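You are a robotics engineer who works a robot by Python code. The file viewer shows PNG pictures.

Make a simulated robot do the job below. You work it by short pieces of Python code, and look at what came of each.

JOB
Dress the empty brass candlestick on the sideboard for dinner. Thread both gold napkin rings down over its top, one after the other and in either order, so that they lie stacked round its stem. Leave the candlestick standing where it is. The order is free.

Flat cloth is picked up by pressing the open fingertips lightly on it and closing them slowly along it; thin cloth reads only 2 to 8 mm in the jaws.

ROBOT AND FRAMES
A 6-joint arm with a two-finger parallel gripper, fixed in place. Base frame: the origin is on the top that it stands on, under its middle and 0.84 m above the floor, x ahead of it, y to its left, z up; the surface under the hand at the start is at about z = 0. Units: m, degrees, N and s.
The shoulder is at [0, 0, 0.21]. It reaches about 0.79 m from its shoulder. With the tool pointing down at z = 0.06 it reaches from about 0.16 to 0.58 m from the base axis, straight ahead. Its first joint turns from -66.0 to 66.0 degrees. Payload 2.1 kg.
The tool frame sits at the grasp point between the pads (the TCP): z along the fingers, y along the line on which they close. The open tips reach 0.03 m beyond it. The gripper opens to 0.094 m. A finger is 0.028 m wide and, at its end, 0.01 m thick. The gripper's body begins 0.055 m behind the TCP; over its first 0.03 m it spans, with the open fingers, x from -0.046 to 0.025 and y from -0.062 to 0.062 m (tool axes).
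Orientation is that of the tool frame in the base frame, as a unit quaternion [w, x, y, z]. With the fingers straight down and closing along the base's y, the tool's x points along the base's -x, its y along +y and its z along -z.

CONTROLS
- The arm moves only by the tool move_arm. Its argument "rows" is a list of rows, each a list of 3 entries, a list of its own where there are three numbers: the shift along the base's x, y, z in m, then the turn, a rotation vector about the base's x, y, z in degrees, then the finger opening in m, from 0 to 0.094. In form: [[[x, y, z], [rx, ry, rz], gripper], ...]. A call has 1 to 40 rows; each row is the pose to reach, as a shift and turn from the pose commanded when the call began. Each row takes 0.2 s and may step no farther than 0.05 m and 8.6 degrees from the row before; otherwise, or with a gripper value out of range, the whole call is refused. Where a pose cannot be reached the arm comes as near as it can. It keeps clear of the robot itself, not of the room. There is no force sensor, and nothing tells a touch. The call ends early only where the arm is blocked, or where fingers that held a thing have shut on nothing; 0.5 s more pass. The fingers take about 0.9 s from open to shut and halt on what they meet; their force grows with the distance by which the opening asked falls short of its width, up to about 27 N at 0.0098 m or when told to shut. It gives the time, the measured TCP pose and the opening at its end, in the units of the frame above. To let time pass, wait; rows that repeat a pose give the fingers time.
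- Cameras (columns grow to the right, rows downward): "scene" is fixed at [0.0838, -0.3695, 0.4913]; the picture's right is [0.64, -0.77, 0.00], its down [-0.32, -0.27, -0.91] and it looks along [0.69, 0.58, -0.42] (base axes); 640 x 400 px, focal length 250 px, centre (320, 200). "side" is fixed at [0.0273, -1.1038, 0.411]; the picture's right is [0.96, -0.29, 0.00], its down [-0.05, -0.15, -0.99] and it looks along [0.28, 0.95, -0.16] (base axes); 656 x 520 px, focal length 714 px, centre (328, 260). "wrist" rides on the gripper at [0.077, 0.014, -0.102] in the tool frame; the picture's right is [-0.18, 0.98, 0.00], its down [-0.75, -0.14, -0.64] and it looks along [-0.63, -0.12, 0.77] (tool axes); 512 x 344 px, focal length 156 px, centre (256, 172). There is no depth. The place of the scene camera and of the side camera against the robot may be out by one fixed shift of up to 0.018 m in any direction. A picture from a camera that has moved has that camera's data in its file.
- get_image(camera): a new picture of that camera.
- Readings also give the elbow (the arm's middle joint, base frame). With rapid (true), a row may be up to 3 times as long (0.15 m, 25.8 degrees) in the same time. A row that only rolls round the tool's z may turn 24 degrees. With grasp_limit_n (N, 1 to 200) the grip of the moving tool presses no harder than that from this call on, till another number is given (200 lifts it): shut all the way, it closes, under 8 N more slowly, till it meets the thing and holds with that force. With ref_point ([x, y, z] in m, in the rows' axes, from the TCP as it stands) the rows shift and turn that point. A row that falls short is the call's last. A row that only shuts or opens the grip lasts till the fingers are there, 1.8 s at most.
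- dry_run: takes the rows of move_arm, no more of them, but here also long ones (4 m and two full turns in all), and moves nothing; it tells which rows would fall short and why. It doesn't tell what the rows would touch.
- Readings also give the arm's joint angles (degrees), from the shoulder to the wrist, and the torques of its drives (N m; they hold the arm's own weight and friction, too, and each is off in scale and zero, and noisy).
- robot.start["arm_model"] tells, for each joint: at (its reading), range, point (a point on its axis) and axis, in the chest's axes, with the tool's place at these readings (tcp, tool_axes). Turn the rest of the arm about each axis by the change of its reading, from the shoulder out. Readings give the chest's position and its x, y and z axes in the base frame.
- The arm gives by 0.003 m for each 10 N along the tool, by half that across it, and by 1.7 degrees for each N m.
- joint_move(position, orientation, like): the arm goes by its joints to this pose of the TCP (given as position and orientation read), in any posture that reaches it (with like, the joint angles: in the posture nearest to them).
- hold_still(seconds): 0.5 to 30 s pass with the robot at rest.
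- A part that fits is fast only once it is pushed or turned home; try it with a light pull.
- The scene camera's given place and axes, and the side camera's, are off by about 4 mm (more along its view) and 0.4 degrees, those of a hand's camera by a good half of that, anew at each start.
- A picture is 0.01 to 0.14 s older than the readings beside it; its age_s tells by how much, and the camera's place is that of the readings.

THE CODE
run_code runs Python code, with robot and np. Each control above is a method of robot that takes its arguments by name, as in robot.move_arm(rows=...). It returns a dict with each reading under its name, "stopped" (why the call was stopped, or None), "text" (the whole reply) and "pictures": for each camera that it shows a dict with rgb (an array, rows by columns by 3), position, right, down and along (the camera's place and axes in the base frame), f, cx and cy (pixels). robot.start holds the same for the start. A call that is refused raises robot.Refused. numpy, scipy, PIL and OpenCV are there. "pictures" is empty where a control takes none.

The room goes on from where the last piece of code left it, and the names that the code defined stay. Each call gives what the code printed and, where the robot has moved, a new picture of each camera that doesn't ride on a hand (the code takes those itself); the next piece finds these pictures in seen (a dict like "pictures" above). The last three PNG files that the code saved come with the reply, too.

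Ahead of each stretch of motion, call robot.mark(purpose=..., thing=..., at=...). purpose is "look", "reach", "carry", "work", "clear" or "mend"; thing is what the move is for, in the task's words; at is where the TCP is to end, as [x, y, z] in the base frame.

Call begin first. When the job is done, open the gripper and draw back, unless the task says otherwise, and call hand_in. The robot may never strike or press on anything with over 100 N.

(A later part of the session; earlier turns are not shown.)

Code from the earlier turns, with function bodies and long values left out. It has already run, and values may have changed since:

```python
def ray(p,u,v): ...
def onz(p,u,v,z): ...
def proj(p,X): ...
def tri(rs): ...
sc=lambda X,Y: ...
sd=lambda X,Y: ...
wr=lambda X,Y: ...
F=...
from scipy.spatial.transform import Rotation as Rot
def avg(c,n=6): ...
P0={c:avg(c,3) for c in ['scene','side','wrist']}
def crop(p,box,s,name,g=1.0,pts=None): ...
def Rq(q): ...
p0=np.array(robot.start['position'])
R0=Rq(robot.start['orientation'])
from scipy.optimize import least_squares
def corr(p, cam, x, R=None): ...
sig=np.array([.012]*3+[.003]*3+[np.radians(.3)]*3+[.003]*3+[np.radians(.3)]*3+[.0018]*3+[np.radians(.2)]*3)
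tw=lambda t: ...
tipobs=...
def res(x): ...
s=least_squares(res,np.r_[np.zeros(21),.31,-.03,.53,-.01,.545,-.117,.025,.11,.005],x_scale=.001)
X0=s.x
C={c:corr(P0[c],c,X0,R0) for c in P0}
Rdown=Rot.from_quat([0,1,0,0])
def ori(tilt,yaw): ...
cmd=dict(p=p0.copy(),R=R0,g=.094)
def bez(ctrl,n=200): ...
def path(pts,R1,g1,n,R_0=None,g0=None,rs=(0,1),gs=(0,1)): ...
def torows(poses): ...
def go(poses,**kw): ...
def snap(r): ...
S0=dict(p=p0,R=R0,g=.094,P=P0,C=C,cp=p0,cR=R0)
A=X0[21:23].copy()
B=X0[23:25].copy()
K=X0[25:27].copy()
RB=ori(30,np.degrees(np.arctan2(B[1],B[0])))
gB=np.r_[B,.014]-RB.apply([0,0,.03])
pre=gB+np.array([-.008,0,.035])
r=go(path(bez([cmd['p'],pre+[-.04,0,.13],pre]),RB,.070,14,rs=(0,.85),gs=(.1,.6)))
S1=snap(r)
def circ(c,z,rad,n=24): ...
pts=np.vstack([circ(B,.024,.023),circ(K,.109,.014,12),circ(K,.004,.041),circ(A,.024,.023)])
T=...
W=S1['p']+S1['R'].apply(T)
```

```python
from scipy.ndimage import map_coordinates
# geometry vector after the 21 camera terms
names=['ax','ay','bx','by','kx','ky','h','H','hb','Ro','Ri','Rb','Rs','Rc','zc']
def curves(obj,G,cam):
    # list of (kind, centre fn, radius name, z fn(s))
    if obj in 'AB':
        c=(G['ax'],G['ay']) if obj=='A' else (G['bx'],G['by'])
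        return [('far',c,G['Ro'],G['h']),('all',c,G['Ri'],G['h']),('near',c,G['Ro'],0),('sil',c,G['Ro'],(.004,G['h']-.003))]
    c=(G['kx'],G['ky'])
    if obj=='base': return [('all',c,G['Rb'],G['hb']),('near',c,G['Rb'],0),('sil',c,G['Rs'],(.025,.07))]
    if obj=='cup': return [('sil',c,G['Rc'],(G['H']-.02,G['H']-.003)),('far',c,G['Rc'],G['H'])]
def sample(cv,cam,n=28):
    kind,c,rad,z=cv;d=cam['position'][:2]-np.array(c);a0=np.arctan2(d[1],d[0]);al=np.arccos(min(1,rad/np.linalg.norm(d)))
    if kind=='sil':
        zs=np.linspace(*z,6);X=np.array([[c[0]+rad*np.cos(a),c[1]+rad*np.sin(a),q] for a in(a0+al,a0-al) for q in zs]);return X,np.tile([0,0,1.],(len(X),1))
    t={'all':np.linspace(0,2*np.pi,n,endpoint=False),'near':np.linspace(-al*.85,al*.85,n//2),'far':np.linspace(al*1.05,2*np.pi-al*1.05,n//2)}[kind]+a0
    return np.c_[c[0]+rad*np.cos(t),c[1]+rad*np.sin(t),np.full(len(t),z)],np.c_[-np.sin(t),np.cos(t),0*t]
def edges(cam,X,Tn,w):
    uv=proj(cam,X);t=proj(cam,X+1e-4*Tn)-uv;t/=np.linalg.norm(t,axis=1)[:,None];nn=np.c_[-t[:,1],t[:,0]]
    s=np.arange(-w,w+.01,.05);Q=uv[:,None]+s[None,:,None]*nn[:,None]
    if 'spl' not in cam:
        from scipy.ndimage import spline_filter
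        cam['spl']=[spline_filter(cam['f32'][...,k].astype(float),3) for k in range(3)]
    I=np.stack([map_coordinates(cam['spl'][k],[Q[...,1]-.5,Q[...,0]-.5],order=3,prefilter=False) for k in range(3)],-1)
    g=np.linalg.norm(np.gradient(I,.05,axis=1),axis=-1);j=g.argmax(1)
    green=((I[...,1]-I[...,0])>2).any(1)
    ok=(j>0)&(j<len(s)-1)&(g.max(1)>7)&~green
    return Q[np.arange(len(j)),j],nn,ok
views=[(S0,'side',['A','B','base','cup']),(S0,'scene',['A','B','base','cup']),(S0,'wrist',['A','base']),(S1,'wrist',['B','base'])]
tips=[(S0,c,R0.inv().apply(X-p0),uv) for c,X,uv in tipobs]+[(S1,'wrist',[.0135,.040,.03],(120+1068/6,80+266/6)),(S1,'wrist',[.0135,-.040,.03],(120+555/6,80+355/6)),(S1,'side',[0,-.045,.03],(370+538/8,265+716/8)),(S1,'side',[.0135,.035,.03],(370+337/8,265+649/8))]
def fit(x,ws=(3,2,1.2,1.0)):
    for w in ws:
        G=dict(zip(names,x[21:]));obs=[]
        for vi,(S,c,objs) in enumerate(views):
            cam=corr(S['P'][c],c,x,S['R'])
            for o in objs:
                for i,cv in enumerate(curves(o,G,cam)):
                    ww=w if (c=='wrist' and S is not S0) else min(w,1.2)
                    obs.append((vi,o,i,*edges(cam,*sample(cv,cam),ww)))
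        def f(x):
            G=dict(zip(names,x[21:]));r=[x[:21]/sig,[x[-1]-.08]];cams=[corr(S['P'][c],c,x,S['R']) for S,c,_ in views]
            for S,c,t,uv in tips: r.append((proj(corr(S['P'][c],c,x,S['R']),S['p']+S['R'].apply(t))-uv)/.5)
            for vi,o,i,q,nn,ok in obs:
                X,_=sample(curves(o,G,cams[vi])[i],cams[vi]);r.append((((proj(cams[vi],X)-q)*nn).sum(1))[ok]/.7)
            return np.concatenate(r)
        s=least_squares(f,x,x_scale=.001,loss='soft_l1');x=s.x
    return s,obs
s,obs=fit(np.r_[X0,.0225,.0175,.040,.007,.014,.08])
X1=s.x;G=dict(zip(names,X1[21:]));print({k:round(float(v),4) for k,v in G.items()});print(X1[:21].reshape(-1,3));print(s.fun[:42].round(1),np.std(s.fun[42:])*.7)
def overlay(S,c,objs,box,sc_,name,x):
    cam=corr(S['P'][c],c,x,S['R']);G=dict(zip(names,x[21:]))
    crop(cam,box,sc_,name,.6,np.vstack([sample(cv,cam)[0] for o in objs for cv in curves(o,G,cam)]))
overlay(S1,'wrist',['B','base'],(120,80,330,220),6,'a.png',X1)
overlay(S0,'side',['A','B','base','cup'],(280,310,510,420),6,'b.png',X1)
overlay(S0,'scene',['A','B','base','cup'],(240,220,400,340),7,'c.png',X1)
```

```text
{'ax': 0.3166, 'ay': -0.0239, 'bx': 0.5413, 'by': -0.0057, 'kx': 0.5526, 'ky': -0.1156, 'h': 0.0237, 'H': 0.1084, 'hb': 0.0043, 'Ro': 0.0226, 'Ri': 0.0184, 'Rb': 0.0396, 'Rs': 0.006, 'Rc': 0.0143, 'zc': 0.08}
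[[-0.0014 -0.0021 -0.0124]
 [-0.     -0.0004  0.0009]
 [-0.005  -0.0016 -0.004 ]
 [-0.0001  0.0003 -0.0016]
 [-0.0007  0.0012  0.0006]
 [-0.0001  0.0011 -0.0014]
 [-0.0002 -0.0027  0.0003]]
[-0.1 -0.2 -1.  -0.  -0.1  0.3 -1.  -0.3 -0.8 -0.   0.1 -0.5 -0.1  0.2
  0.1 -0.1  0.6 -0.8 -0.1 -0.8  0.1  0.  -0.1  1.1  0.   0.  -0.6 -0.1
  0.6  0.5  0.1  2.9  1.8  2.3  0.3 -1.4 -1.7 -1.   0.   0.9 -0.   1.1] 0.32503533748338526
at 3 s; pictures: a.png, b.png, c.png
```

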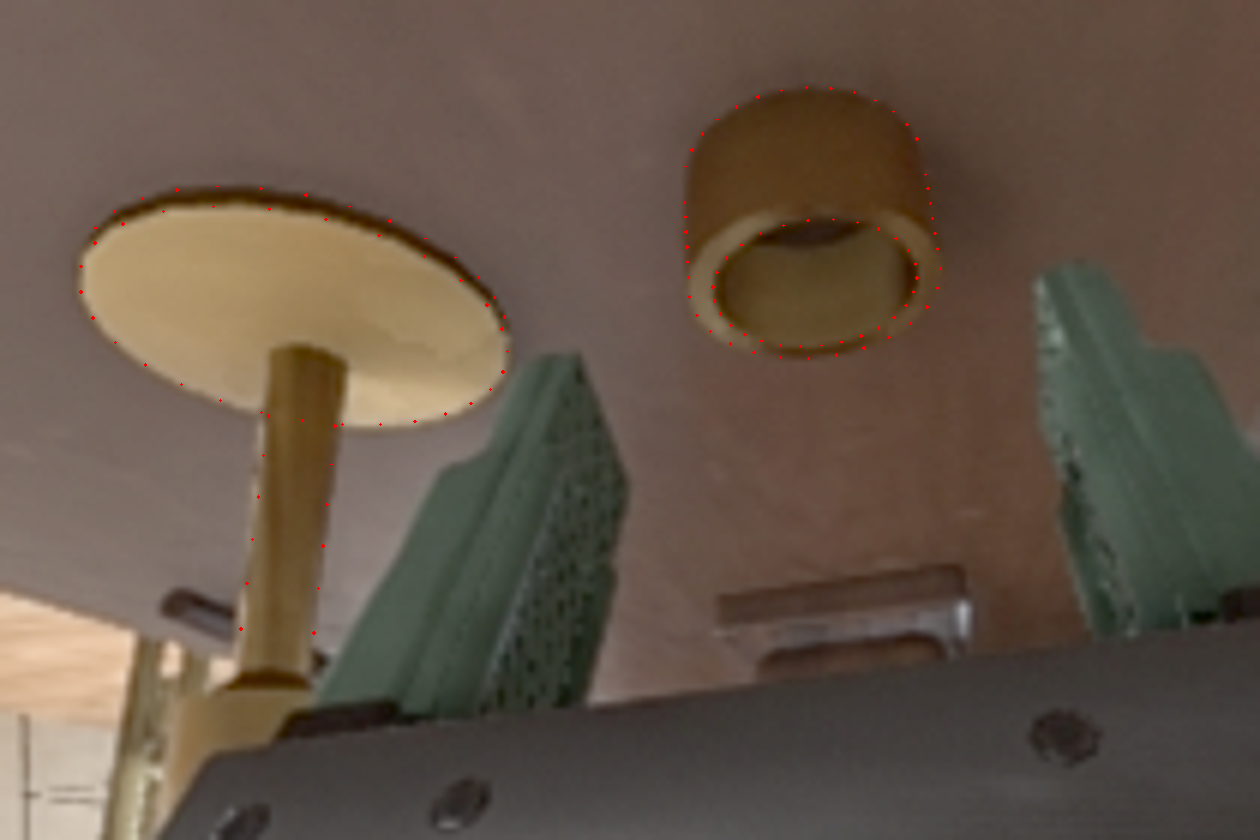

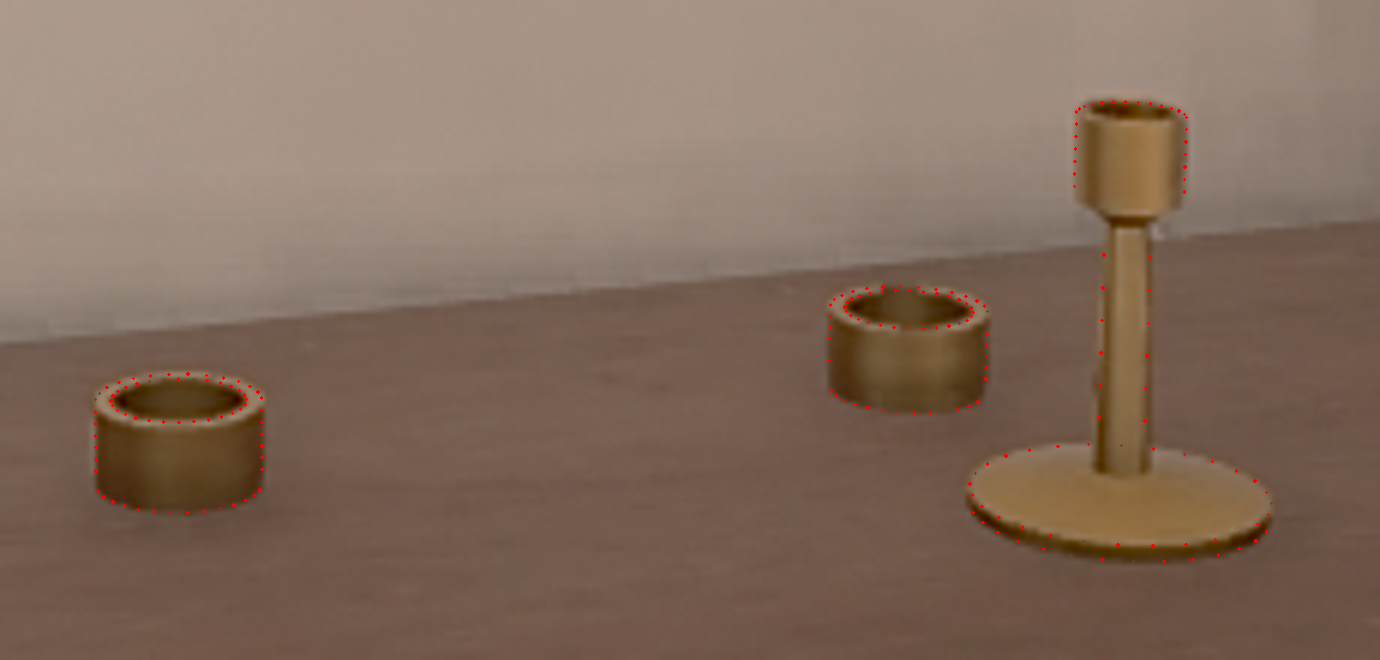

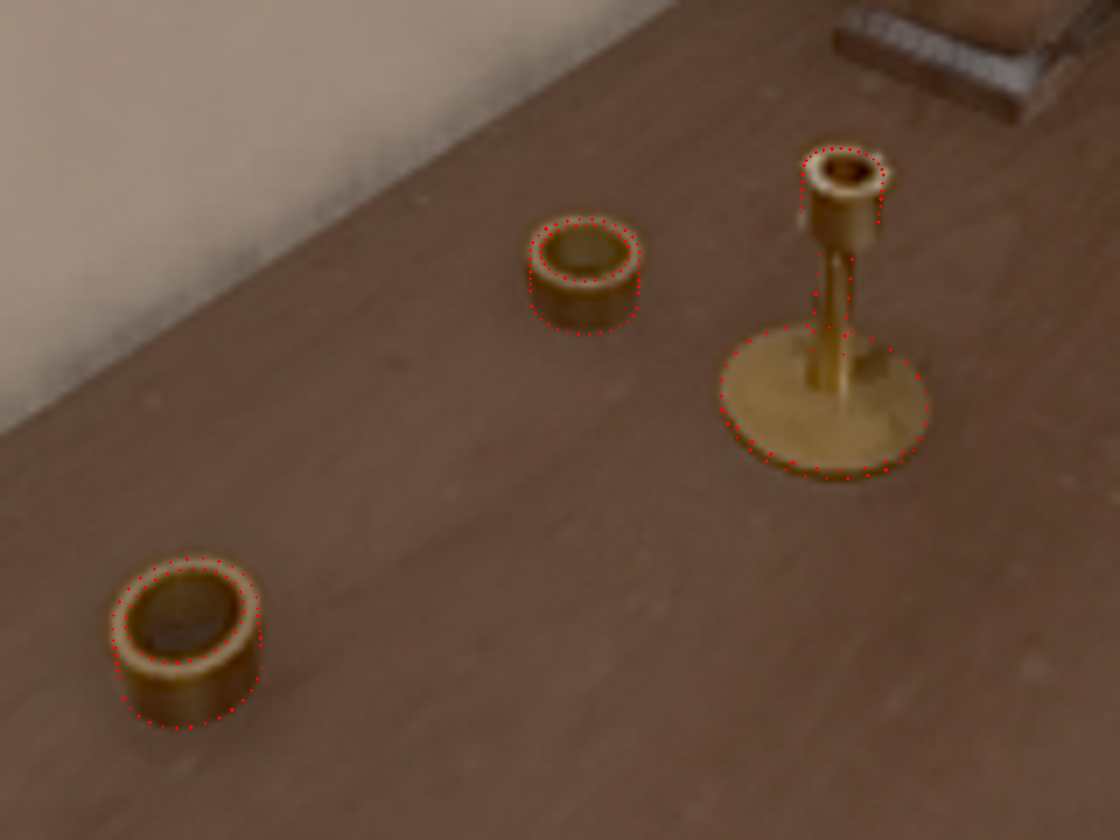

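```python
X0=X1
A=X1[21:23].copy();B=X1[23:25].copy();K=X1[25:27].copy()
RB=ori(36,np.degrees(np.arctan2(B[1],B[0])))
gB=np.r_[B+[.002,0],.0133]-RB.apply([0,0,.03])
robot.mark(purpose='reach',thing='far gold napkin ring',at=[float(v) for v in gB])
ps=path(bez([cmd['p'],gB+[-.002,0,.015],gB]),RB,.062,5,rs=(0,.8))
r=go(ps+[(gB,RB,.062),(gB,RB,0.)],grasp_limit_n=20)
S2=snap(r)
pts=np.vstack([circ(B,.0237,.0226),circ(B,0,.0226)])
crop(S2['C']['wrist'],(180,90,330,210),8,'a.png',.6,pts)
crop(S2['C']['side'],(370,285,500,410),8,'b.png',.6,pts)
```

```text
clock: 6.3
position: [0.5262, -0.0071, 0.0379]
orientation: [0.307, 0.004, 0.952, -0.002]
grip_width: 0.0402
joint angles: [0.6, 40.9, 0.0, 143.9, -0.1, 54.2, -0.1]
joint torques: [0.56, -7.26, 0.93, -5.19, -0.1, -0.37, 0.02]
elbow: [0.1646, -0.0027, 0.4004]
joints allow a turn about the tool's z of: [170.0, -170.0]
chest position: [0.0004, -0.0008, 0.21]
chest axes: [[1.0, 0.0, 0.0], [0.0, 1.0, 0.0], [0.0, 0.0, 1.0]]
stopped None cmd [ 0.5256 -0.0055  0.0376] err [ 0.0006 -0.0016  0.0003] [-0.075   0.2536  0.0986]
at 6 s; pictures: scene, side, a.png, b.png
```

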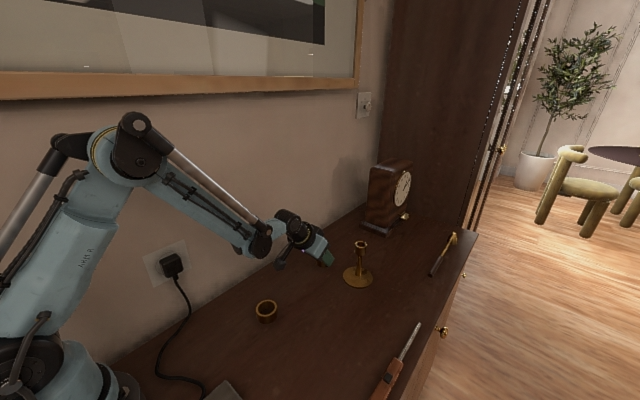

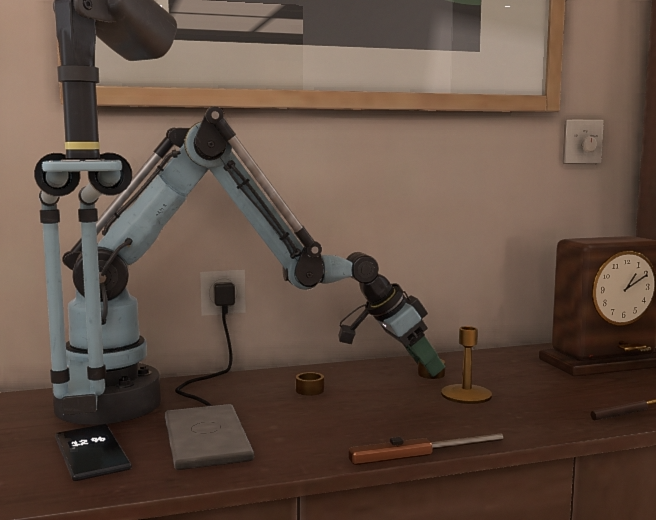

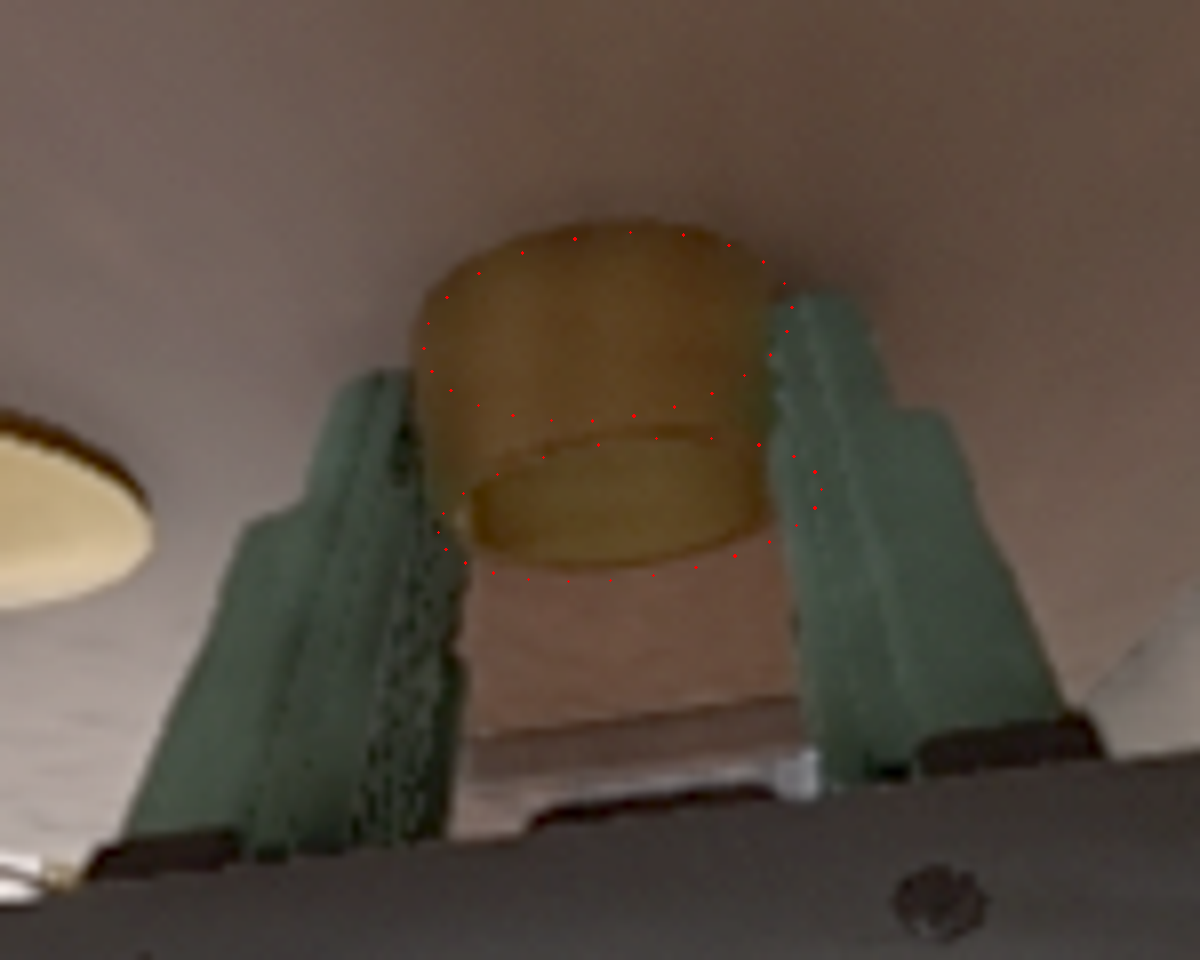

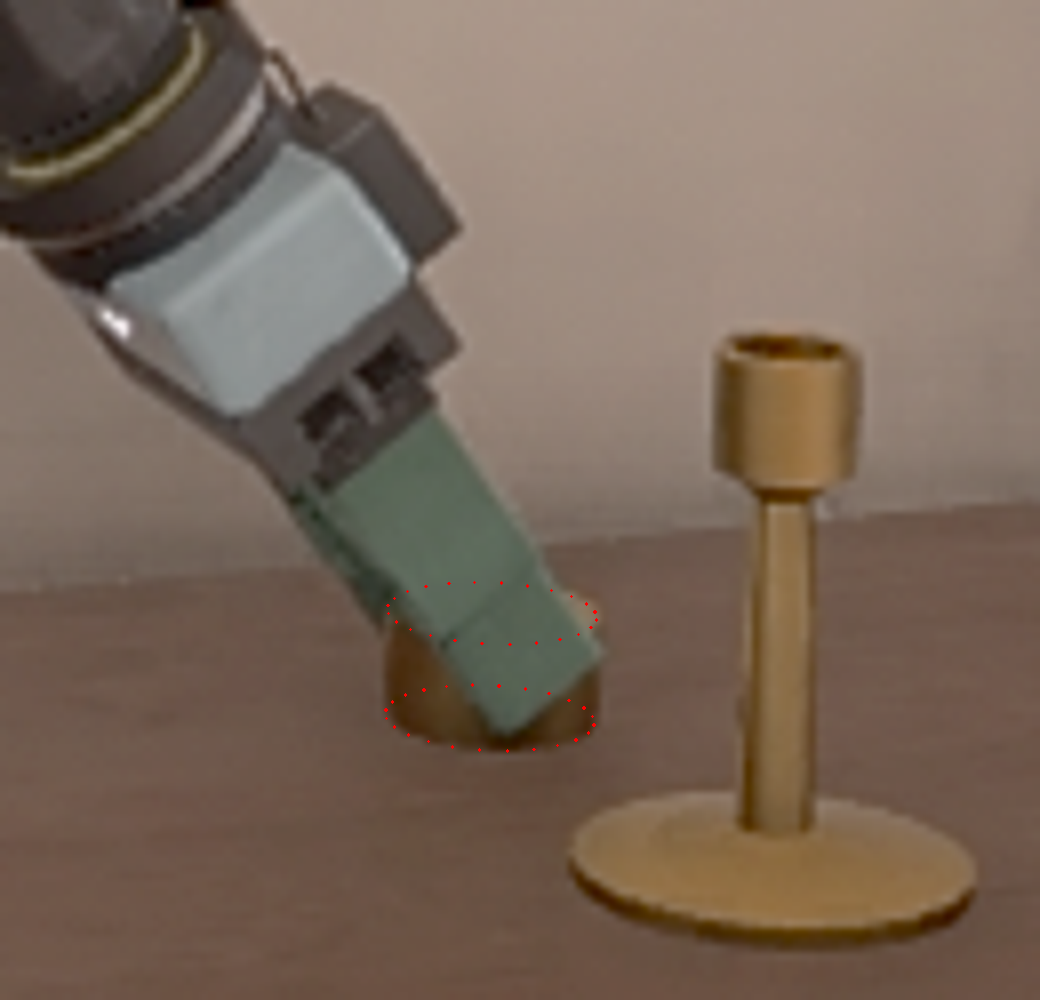

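```python
offB=RB.inv().apply(np.r_[B,0]-gB)   # ring bottom centre in the tool frame
yawK=np.degrees(np.arctan2(K[1],K[0]))
RK=ori(36,yawK)
hov=np.r_[K,.118]-RK.apply(offB)
pts=bez([gB,gB+[0,0,.11],gB+[0,-.005,.15],hov+[0,.015,.035],hov])
ps=path(pts,RK,0.,12,rs=(.15,.9))
for p,R,g in ps:
    c=p+R.apply(offB);print(c,round(np.linalg.norm(c[:2]-K),3))
    assert c[2]>.117 or np.linalg.norm(c[:2]-K)>.085
robot.mark(purpose='carry',thing='far gold napkin ring',at=[float(v) for v in np.r_[K,.007]-RK.apply(offB)])
r=go(ps)
S3=snap(r)
c=S3['p']+S3['R'].apply(offB)
pts=np.vstack([circ(c,c[2]+.0237,.0226),circ(c,c[2],.0226),circ(K,.1084,.0143,12),circ(K,.0043,.0396)])
crop(S3['C']['wrist'],(180,20,330,190),6,'a.png',.6,pts)
crop(S3['C']['side'],(425,275,515,365),11,'b.png',.6,pts)
crop(S3['C']['scene'],(330,205,395,270),14,'c.png',.6,pts)
```

```text
[ 0.5413 -0.0057  0.0038] 0.11
[ 0.5413 -0.0058  0.015 ] 0.11
[ 0.5413 -0.0061  0.0327] 0.11
[ 0.5414 -0.0076  0.0558] 0.109
[ 0.5417 -0.0117  0.0825] 0.104
[ 0.5428 -0.0216  0.1097] 0.095
[ 0.545  -0.0413  0.1308] 0.075
[ 0.548  -0.067   0.1391] 0.049
[ 0.5505 -0.0902  0.137 ] 0.026
[ 0.552  -0.1063  0.1294] 0.009
[ 0.5526 -0.1138  0.1214] 0.002
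[ 0.5526 -0.1156  0.118 ] 0.0
clock: 9.1
position: [0.537, -0.1132, 0.1561]
orientation: [0.307, 0.099, 0.946, -0.034]
grip_width: 0.0402
joint angles: [11.8, 27.0, 0.0, 118.1, -0.3, 54.1, 0.1]
joint torques: [0.58, -6.88, 1.06, -6.91, -0.12, -0.41, 0.03]
elbow: [0.1106, -0.0209, 0.4349]
joints allow a turn about the tool's z of: [170.0, -170.0]
chest position: [0.0004, -0.0008, 0.21]
chest axes: [[1.0, 0.0, 0.0], [0.0, 1.0, 0.0], [0.0, 0.0, 1.0]]
stopped None cmd [ 0.5373 -0.1124  0.1556] err [-0.0003 -0.0008  0.0005] [-0.1945  0.0611 -0.1983]
at 9 s; pictures: scene, side, a.png, b.png, c.png
```

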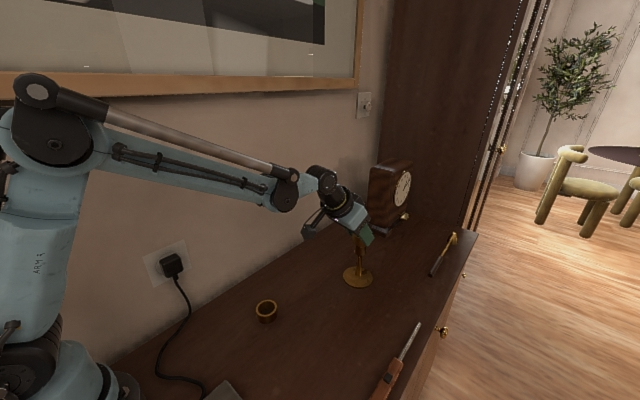

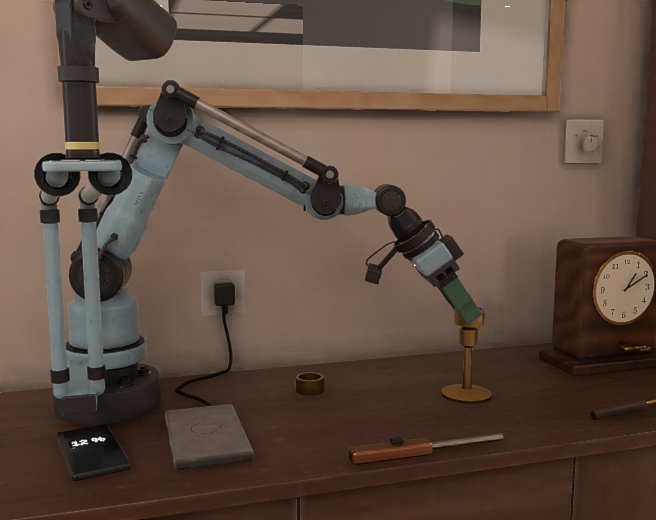

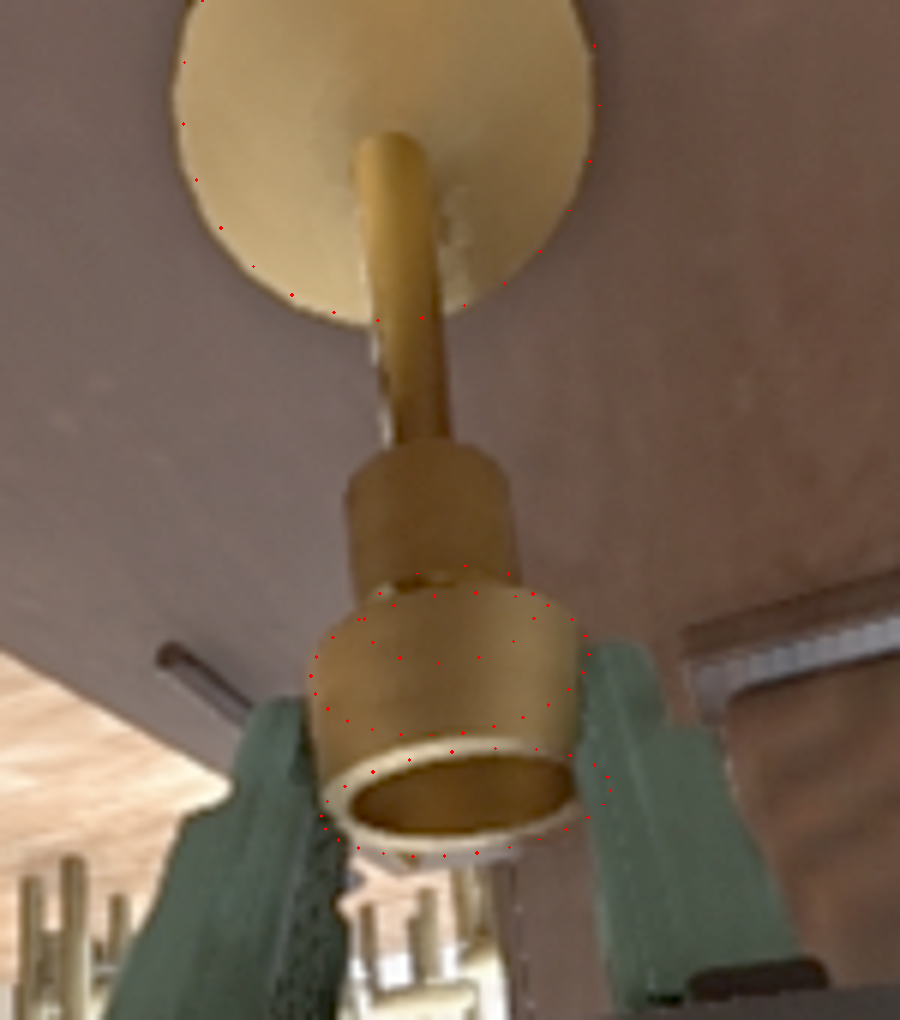

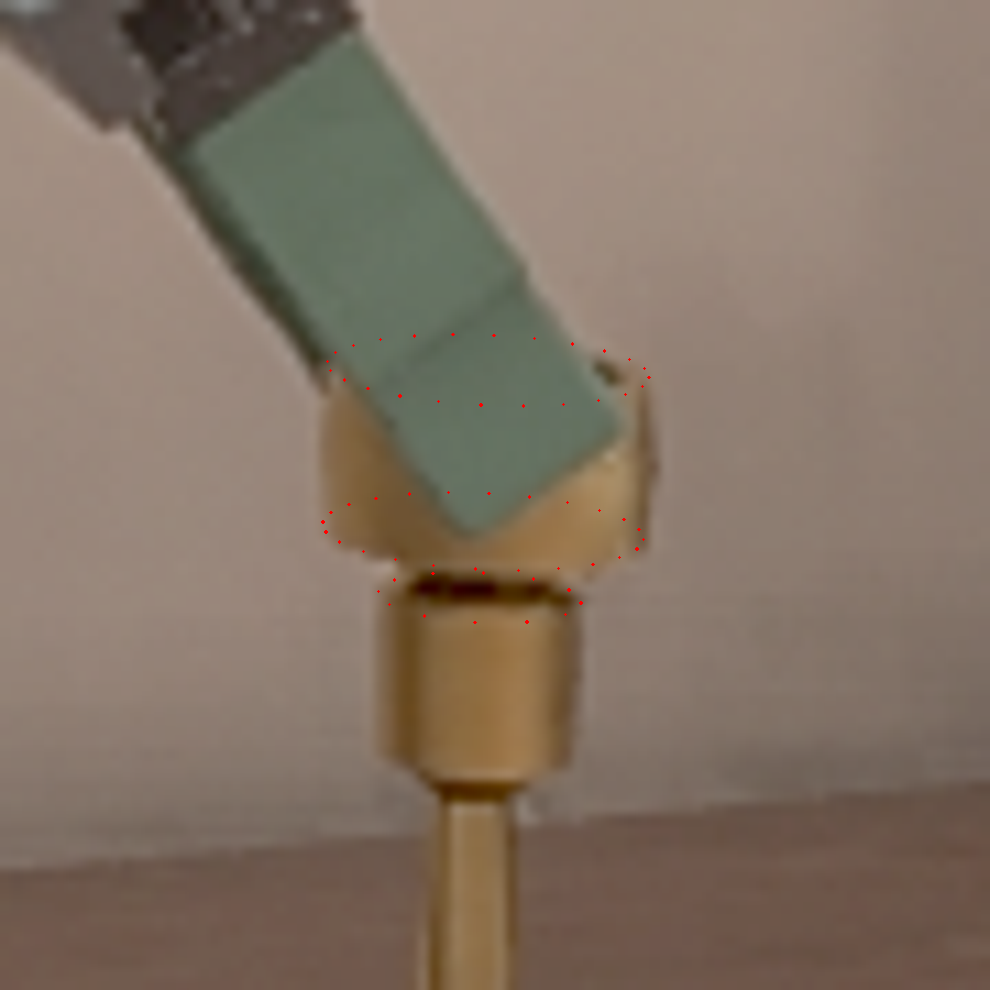

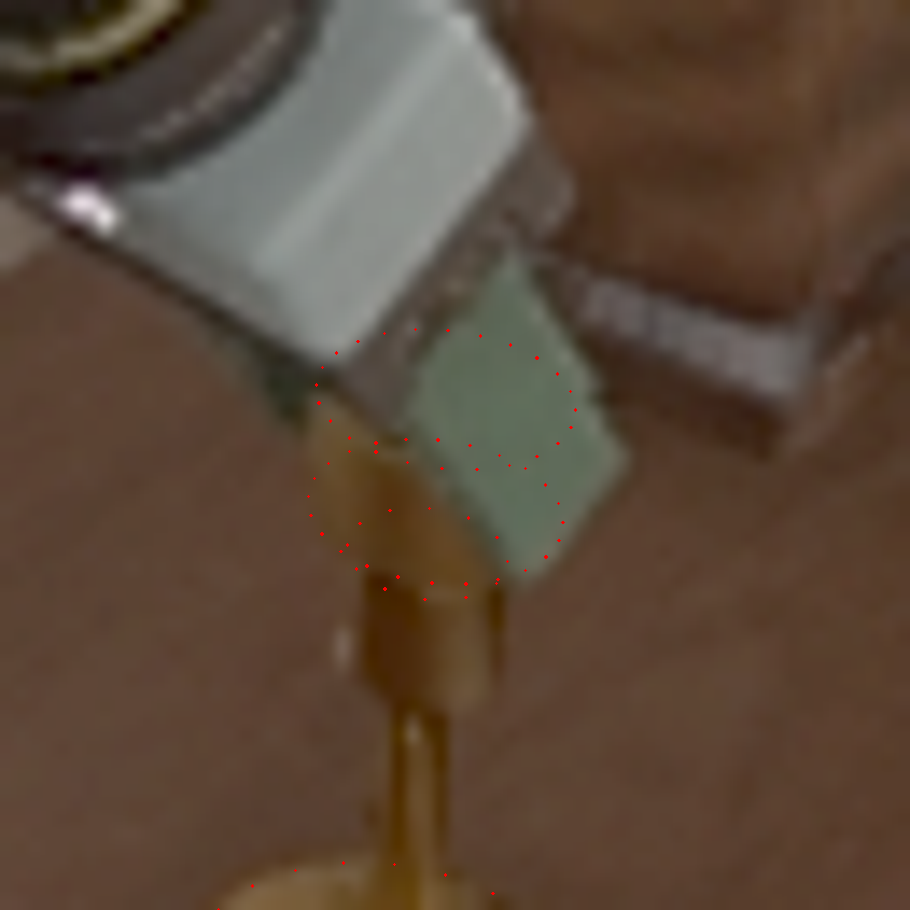

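```python
def zon(cam,uv,rad):
    d=cam['position'][:2]-K;d/=np.linalg.norm(d);q=K+rad*d
    o,dd=ray(cam,*uv);t=((q-o[:2])@dd[:2])/(dd[:2]@dd[:2]);return o+t*dd
print(zon(corr(S1['P']['wrist'],'wrist',X1,S1['R']),(120+308/6,80+345/6),.007))
print(zon(corr(S1['P']['side'],'side',X1),(370+776/8,265+993/8),.007))
print(zon(S3['C']['wrist'],(180+388/6,20+131/6),.007))
pts=np.vstack([circ(K,.0043,.0396),circ(K,.011,.007,8),circ(K,.009,.018,16)])
crop(S2['C']['wrist'],(90,110,220,200),9,'a.png',.8,pts)
```

```text
[ 0.5468 -0.1116  0.011 ]
[ 0.5497 -0.122   0.0121]
[ 0.5456 -0.1145  0.0107]
at 9 s; pictures: a.png
```

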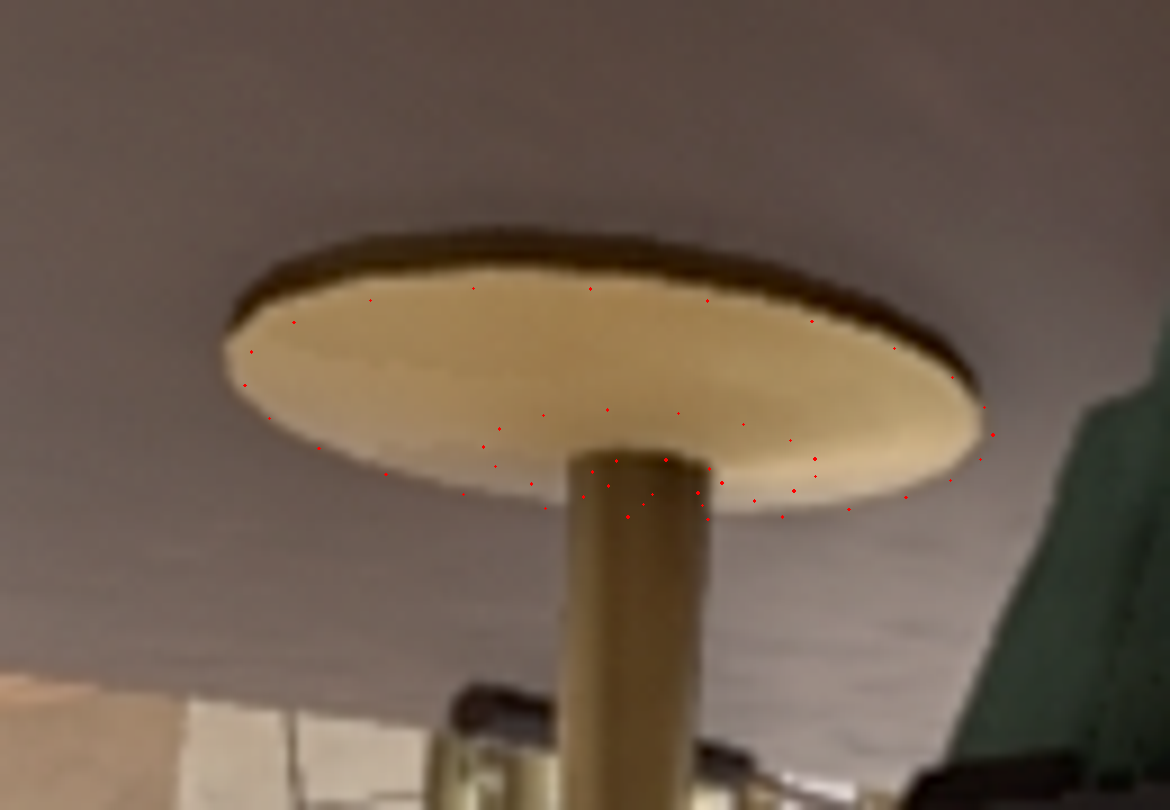

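```python
setB=np.r_[K,.0098]-RK.apply(offB)
robot.mark(purpose='carry',thing='far gold napkin ring',at=[float(v) for v in setB])
r=go(path(bez([cmd['p'],setB]),RK,0.,12))
S4=snap(r)
c=S4['p']+S4['R'].apply(offB)
pts=np.vstack([circ(c,c[2],.0226),circ(K,.1084,.0143,12),circ(K,.0043,.0396)])
crop(S4['C']['wrist'],(180,70,330,200),7,'a.png',.6,pts)
crop(S4['C']['side'],(400,295,515,410),9,'b.png',.6,pts)
```

```text
clock: 11.8
position: [0.5374, -0.1122, 0.0476]
orientation: [0.307, 0.099, 0.946, -0.034]
grip_width: 0.0402
joint angles: [11.8, 42.4, 0.0, 138.6, -0.4, 54.1, 0.2]
joint torques: [0.51, -7.46, 0.99, -5.28, -0.16, -0.31, 0.05]
elbow: [0.1651, -0.0334, 0.3956]
joints allow a turn about the tool's z of: [170.0, -170.0]
chest position: [0.0004, -0.0008, 0.21]
chest axes: [[1.0, 0.0, 0.0], [0.0, 1.0, 0.0], [0.0, 0.0, 1.0]]
stopped None cmd [ 0.5373 -0.1124  0.0474] err [0.0001 0.0002 0.0002] [-0.1945  0.0611 -0.1983]
at 12 s; pictures: scene, side, a.png, b.png
```

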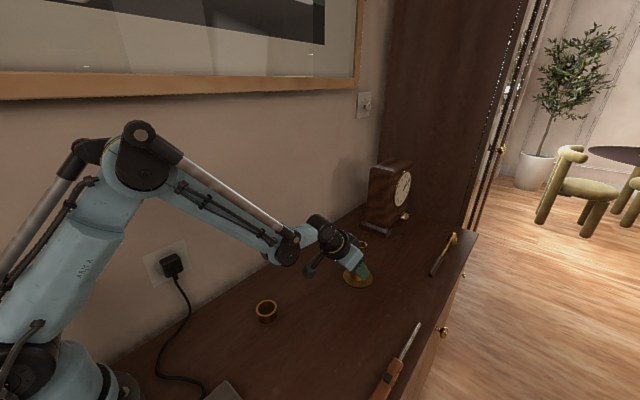

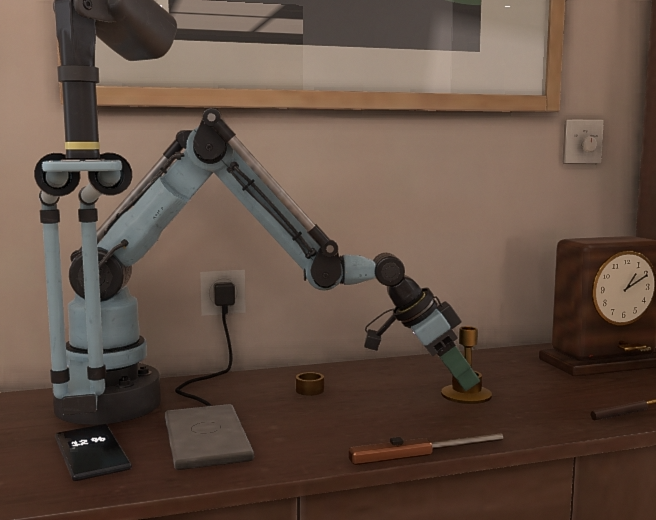

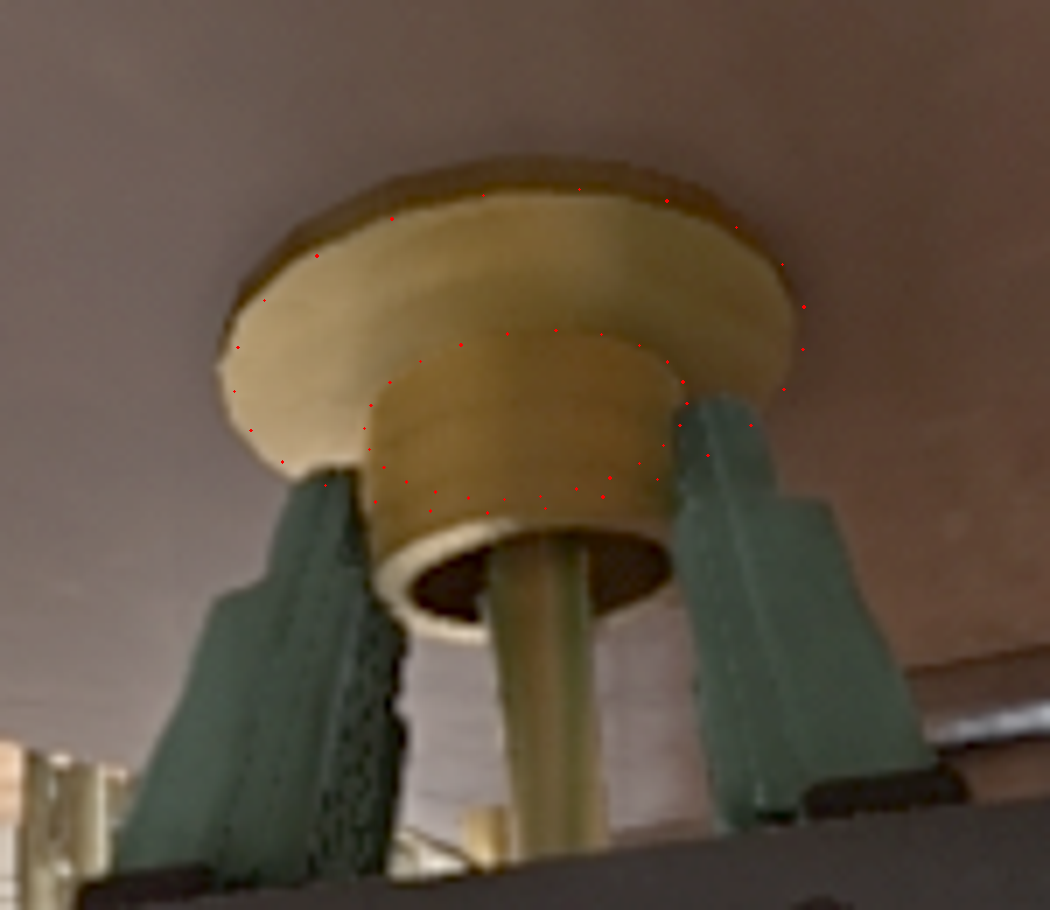

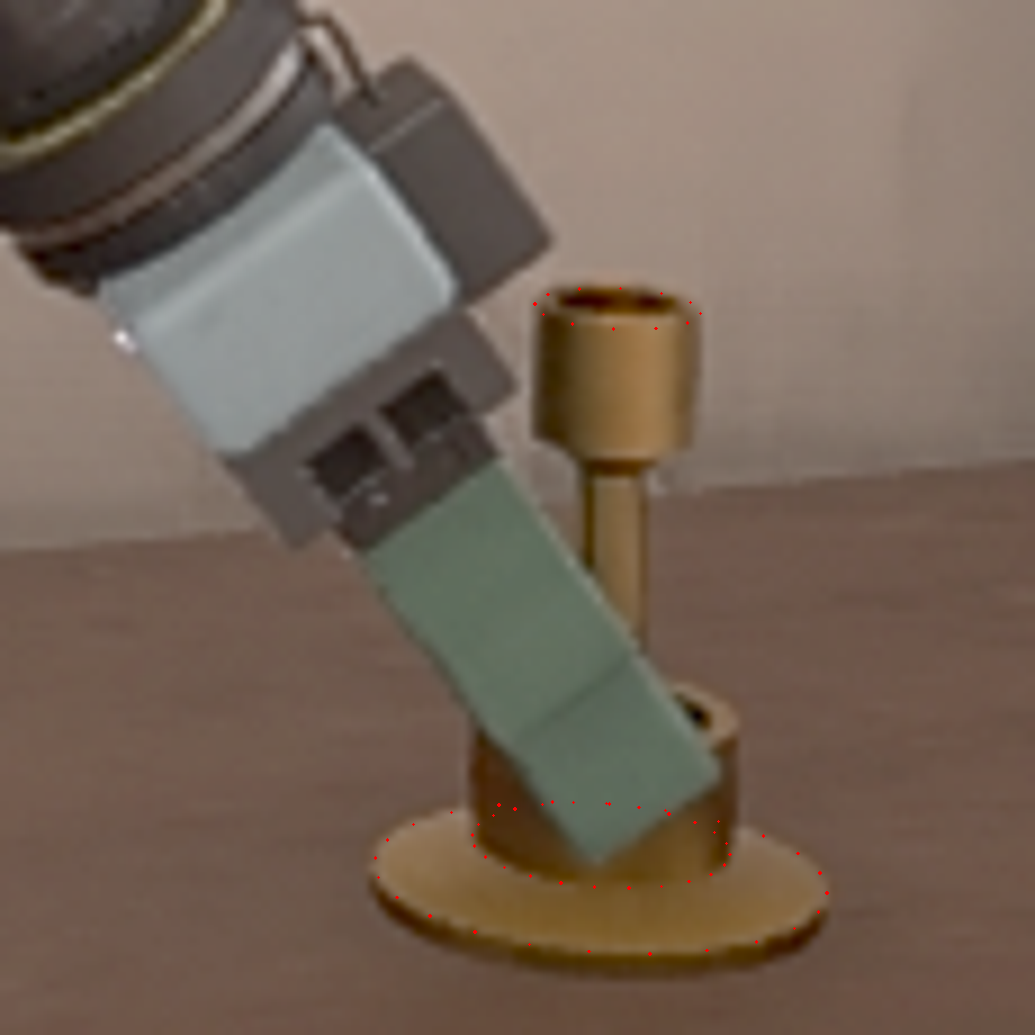

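```python
yawA=np.degrees(np.arctan2(A[1],A[0]))
for th in (10,15,20,25,30):
    RA=ori(th,yawA);gA=np.r_[A+[.001,0],.011]-RA.apply([0,0,.03])
    print(th,robot.dry_run(rows=torows([(cmd['p']+[-.06,.012,.05],RK,.066),(gA+[0,0,.05],RA,.066),(gA,RA,.066)]))['text'])
```

```text
10 every row is in reach
15 every row is in reach
20 every row is in reach
25 every row is in reach
30 would fall short: row 3 (row 3: joint 3 at its end (1 is at the shoulder); short by 0.005 m and 0.0 degrees; no clear posture reaches the last pose from here; it does with the tool turned by [-8.0, 11.0, -5.0] degrees about the base axes)
at 12 s; pictures: scene, side
```

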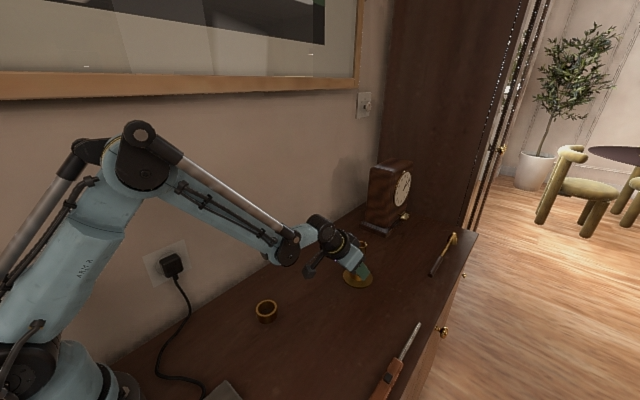

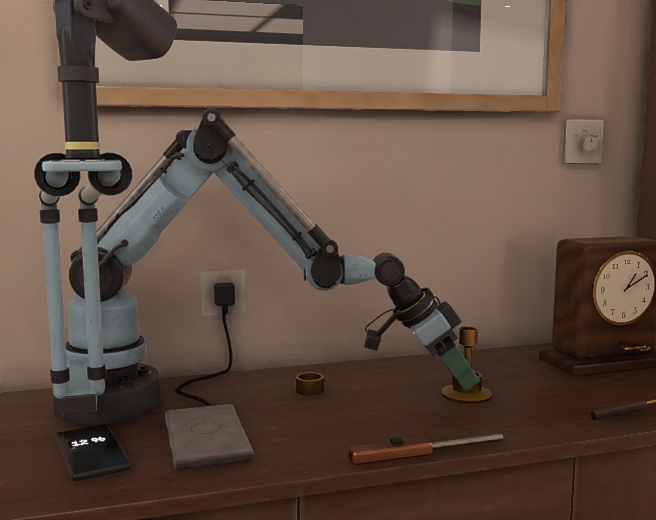

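```python
u=np.r_[K/np.linalg.norm(K),0]
back=cmd['p']-.05*u+[0,0,.04]
robot.mark(purpose='clear',thing='far gold napkin ring',at=[float(v) for v in back])
r=go([(cmd['p'],RK,.066)]+path(bez([cmd['p'],cmd['p']-.018*u+[0,0,.022],back]),RK,.066,4,g0=.066))
assert r['stopped'] is None and r['grip_width']>.06
S5=snap(r)
RA=ori(20,yawA);gA=np.r_[A+[.001,0],.011]-RA.apply([0,0,.03])
robot.mark(purpose='reach',thing='near gold napkin ring',at=[float(v) for v in gA])
r=go(path(bez([back,back-.07*u+[0,.02,.03],gA+[.01,0,.085],gA+[0,0,.06],gA]),RA,.066,12,rs=(.05,.8)))
S6=snap(r)
crop(S5['C']['side'],(400,295,515,410),8,'b.png',.6,np.vstack([circ(K,.1084,.0143,12),circ(K,.0043,.0396),circ(K,.0335,.0226)]))
pts=np.vstack([circ(A,.0237,.0226),circ(A,0,.0226)])
crop(S6['C']['wrist'],(180,80,330,210),7,'a.png',.6,pts)
crop(S5['C']['wrist'],(180,80,330,210),7,'c.png',.6,np.vstack([circ(K,.0043,.0396),circ(K,.0335,.0226)]))
```

```text
clock: 13.8
position: [0.4885, -0.1038, 0.0889]
orientation: [0.307, 0.098, 0.946, -0.034]
grip_width: 0.0662
joint angles: [11.8, 27.5, 0.0, 137.5, -0.3, 54.1, 0.1]
joint torques: [0.53, -6.02, 0.93, -5.98, -0.09, -0.35, 0.04]
elbow: [0.1141, -0.0257, 0.4328]
joints allow a turn about the tool's z of: [170.0, -170.0]
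chest position: [0.0004, -0.0008, 0.21]
chest axes: [[1.0, 0.0, 0.0], [0.0, 1.0, 0.0], [0.0, 0.0, 1.0]]
stopped None cmd [ 0.4884 -0.1022  0.0874] err [ 0.0001 -0.0016  0.0015] [-0.2297  0.0648 -0.0899]
clock: 16.7
position: [0.3073, -0.0235, 0.0398]
orientation: [0.175, 0.034, 0.984, -0.009]
grip_width: 0.0662
joint angles: [4.1, 10.7, 0.0, 158.0, -0.3, 69.9, -0.1]
joint torques: [0.44, -2.99, 1.0, -3.52, -0.07, -0.15, 0.01]
elbow: [0.0435, -0.0027, 0.4535]
joints allow a turn about the tool's z of: [170.0, -170.0]
chest position: [0.0004, -0.0008, 0.21]
chest axes: [[1.0, 0.0, 0.0], [0.0, 1.0, 0.0], [0.0, 0.0, 1.0]]
stopped None cmd [ 0.3073 -0.0232  0.0392] err [-0.     -0.0003  0.0006] [-0.3452 -0.1557  0.3076]
at 17 s; pictures: scene, side, b.png, a.png, c.png
```

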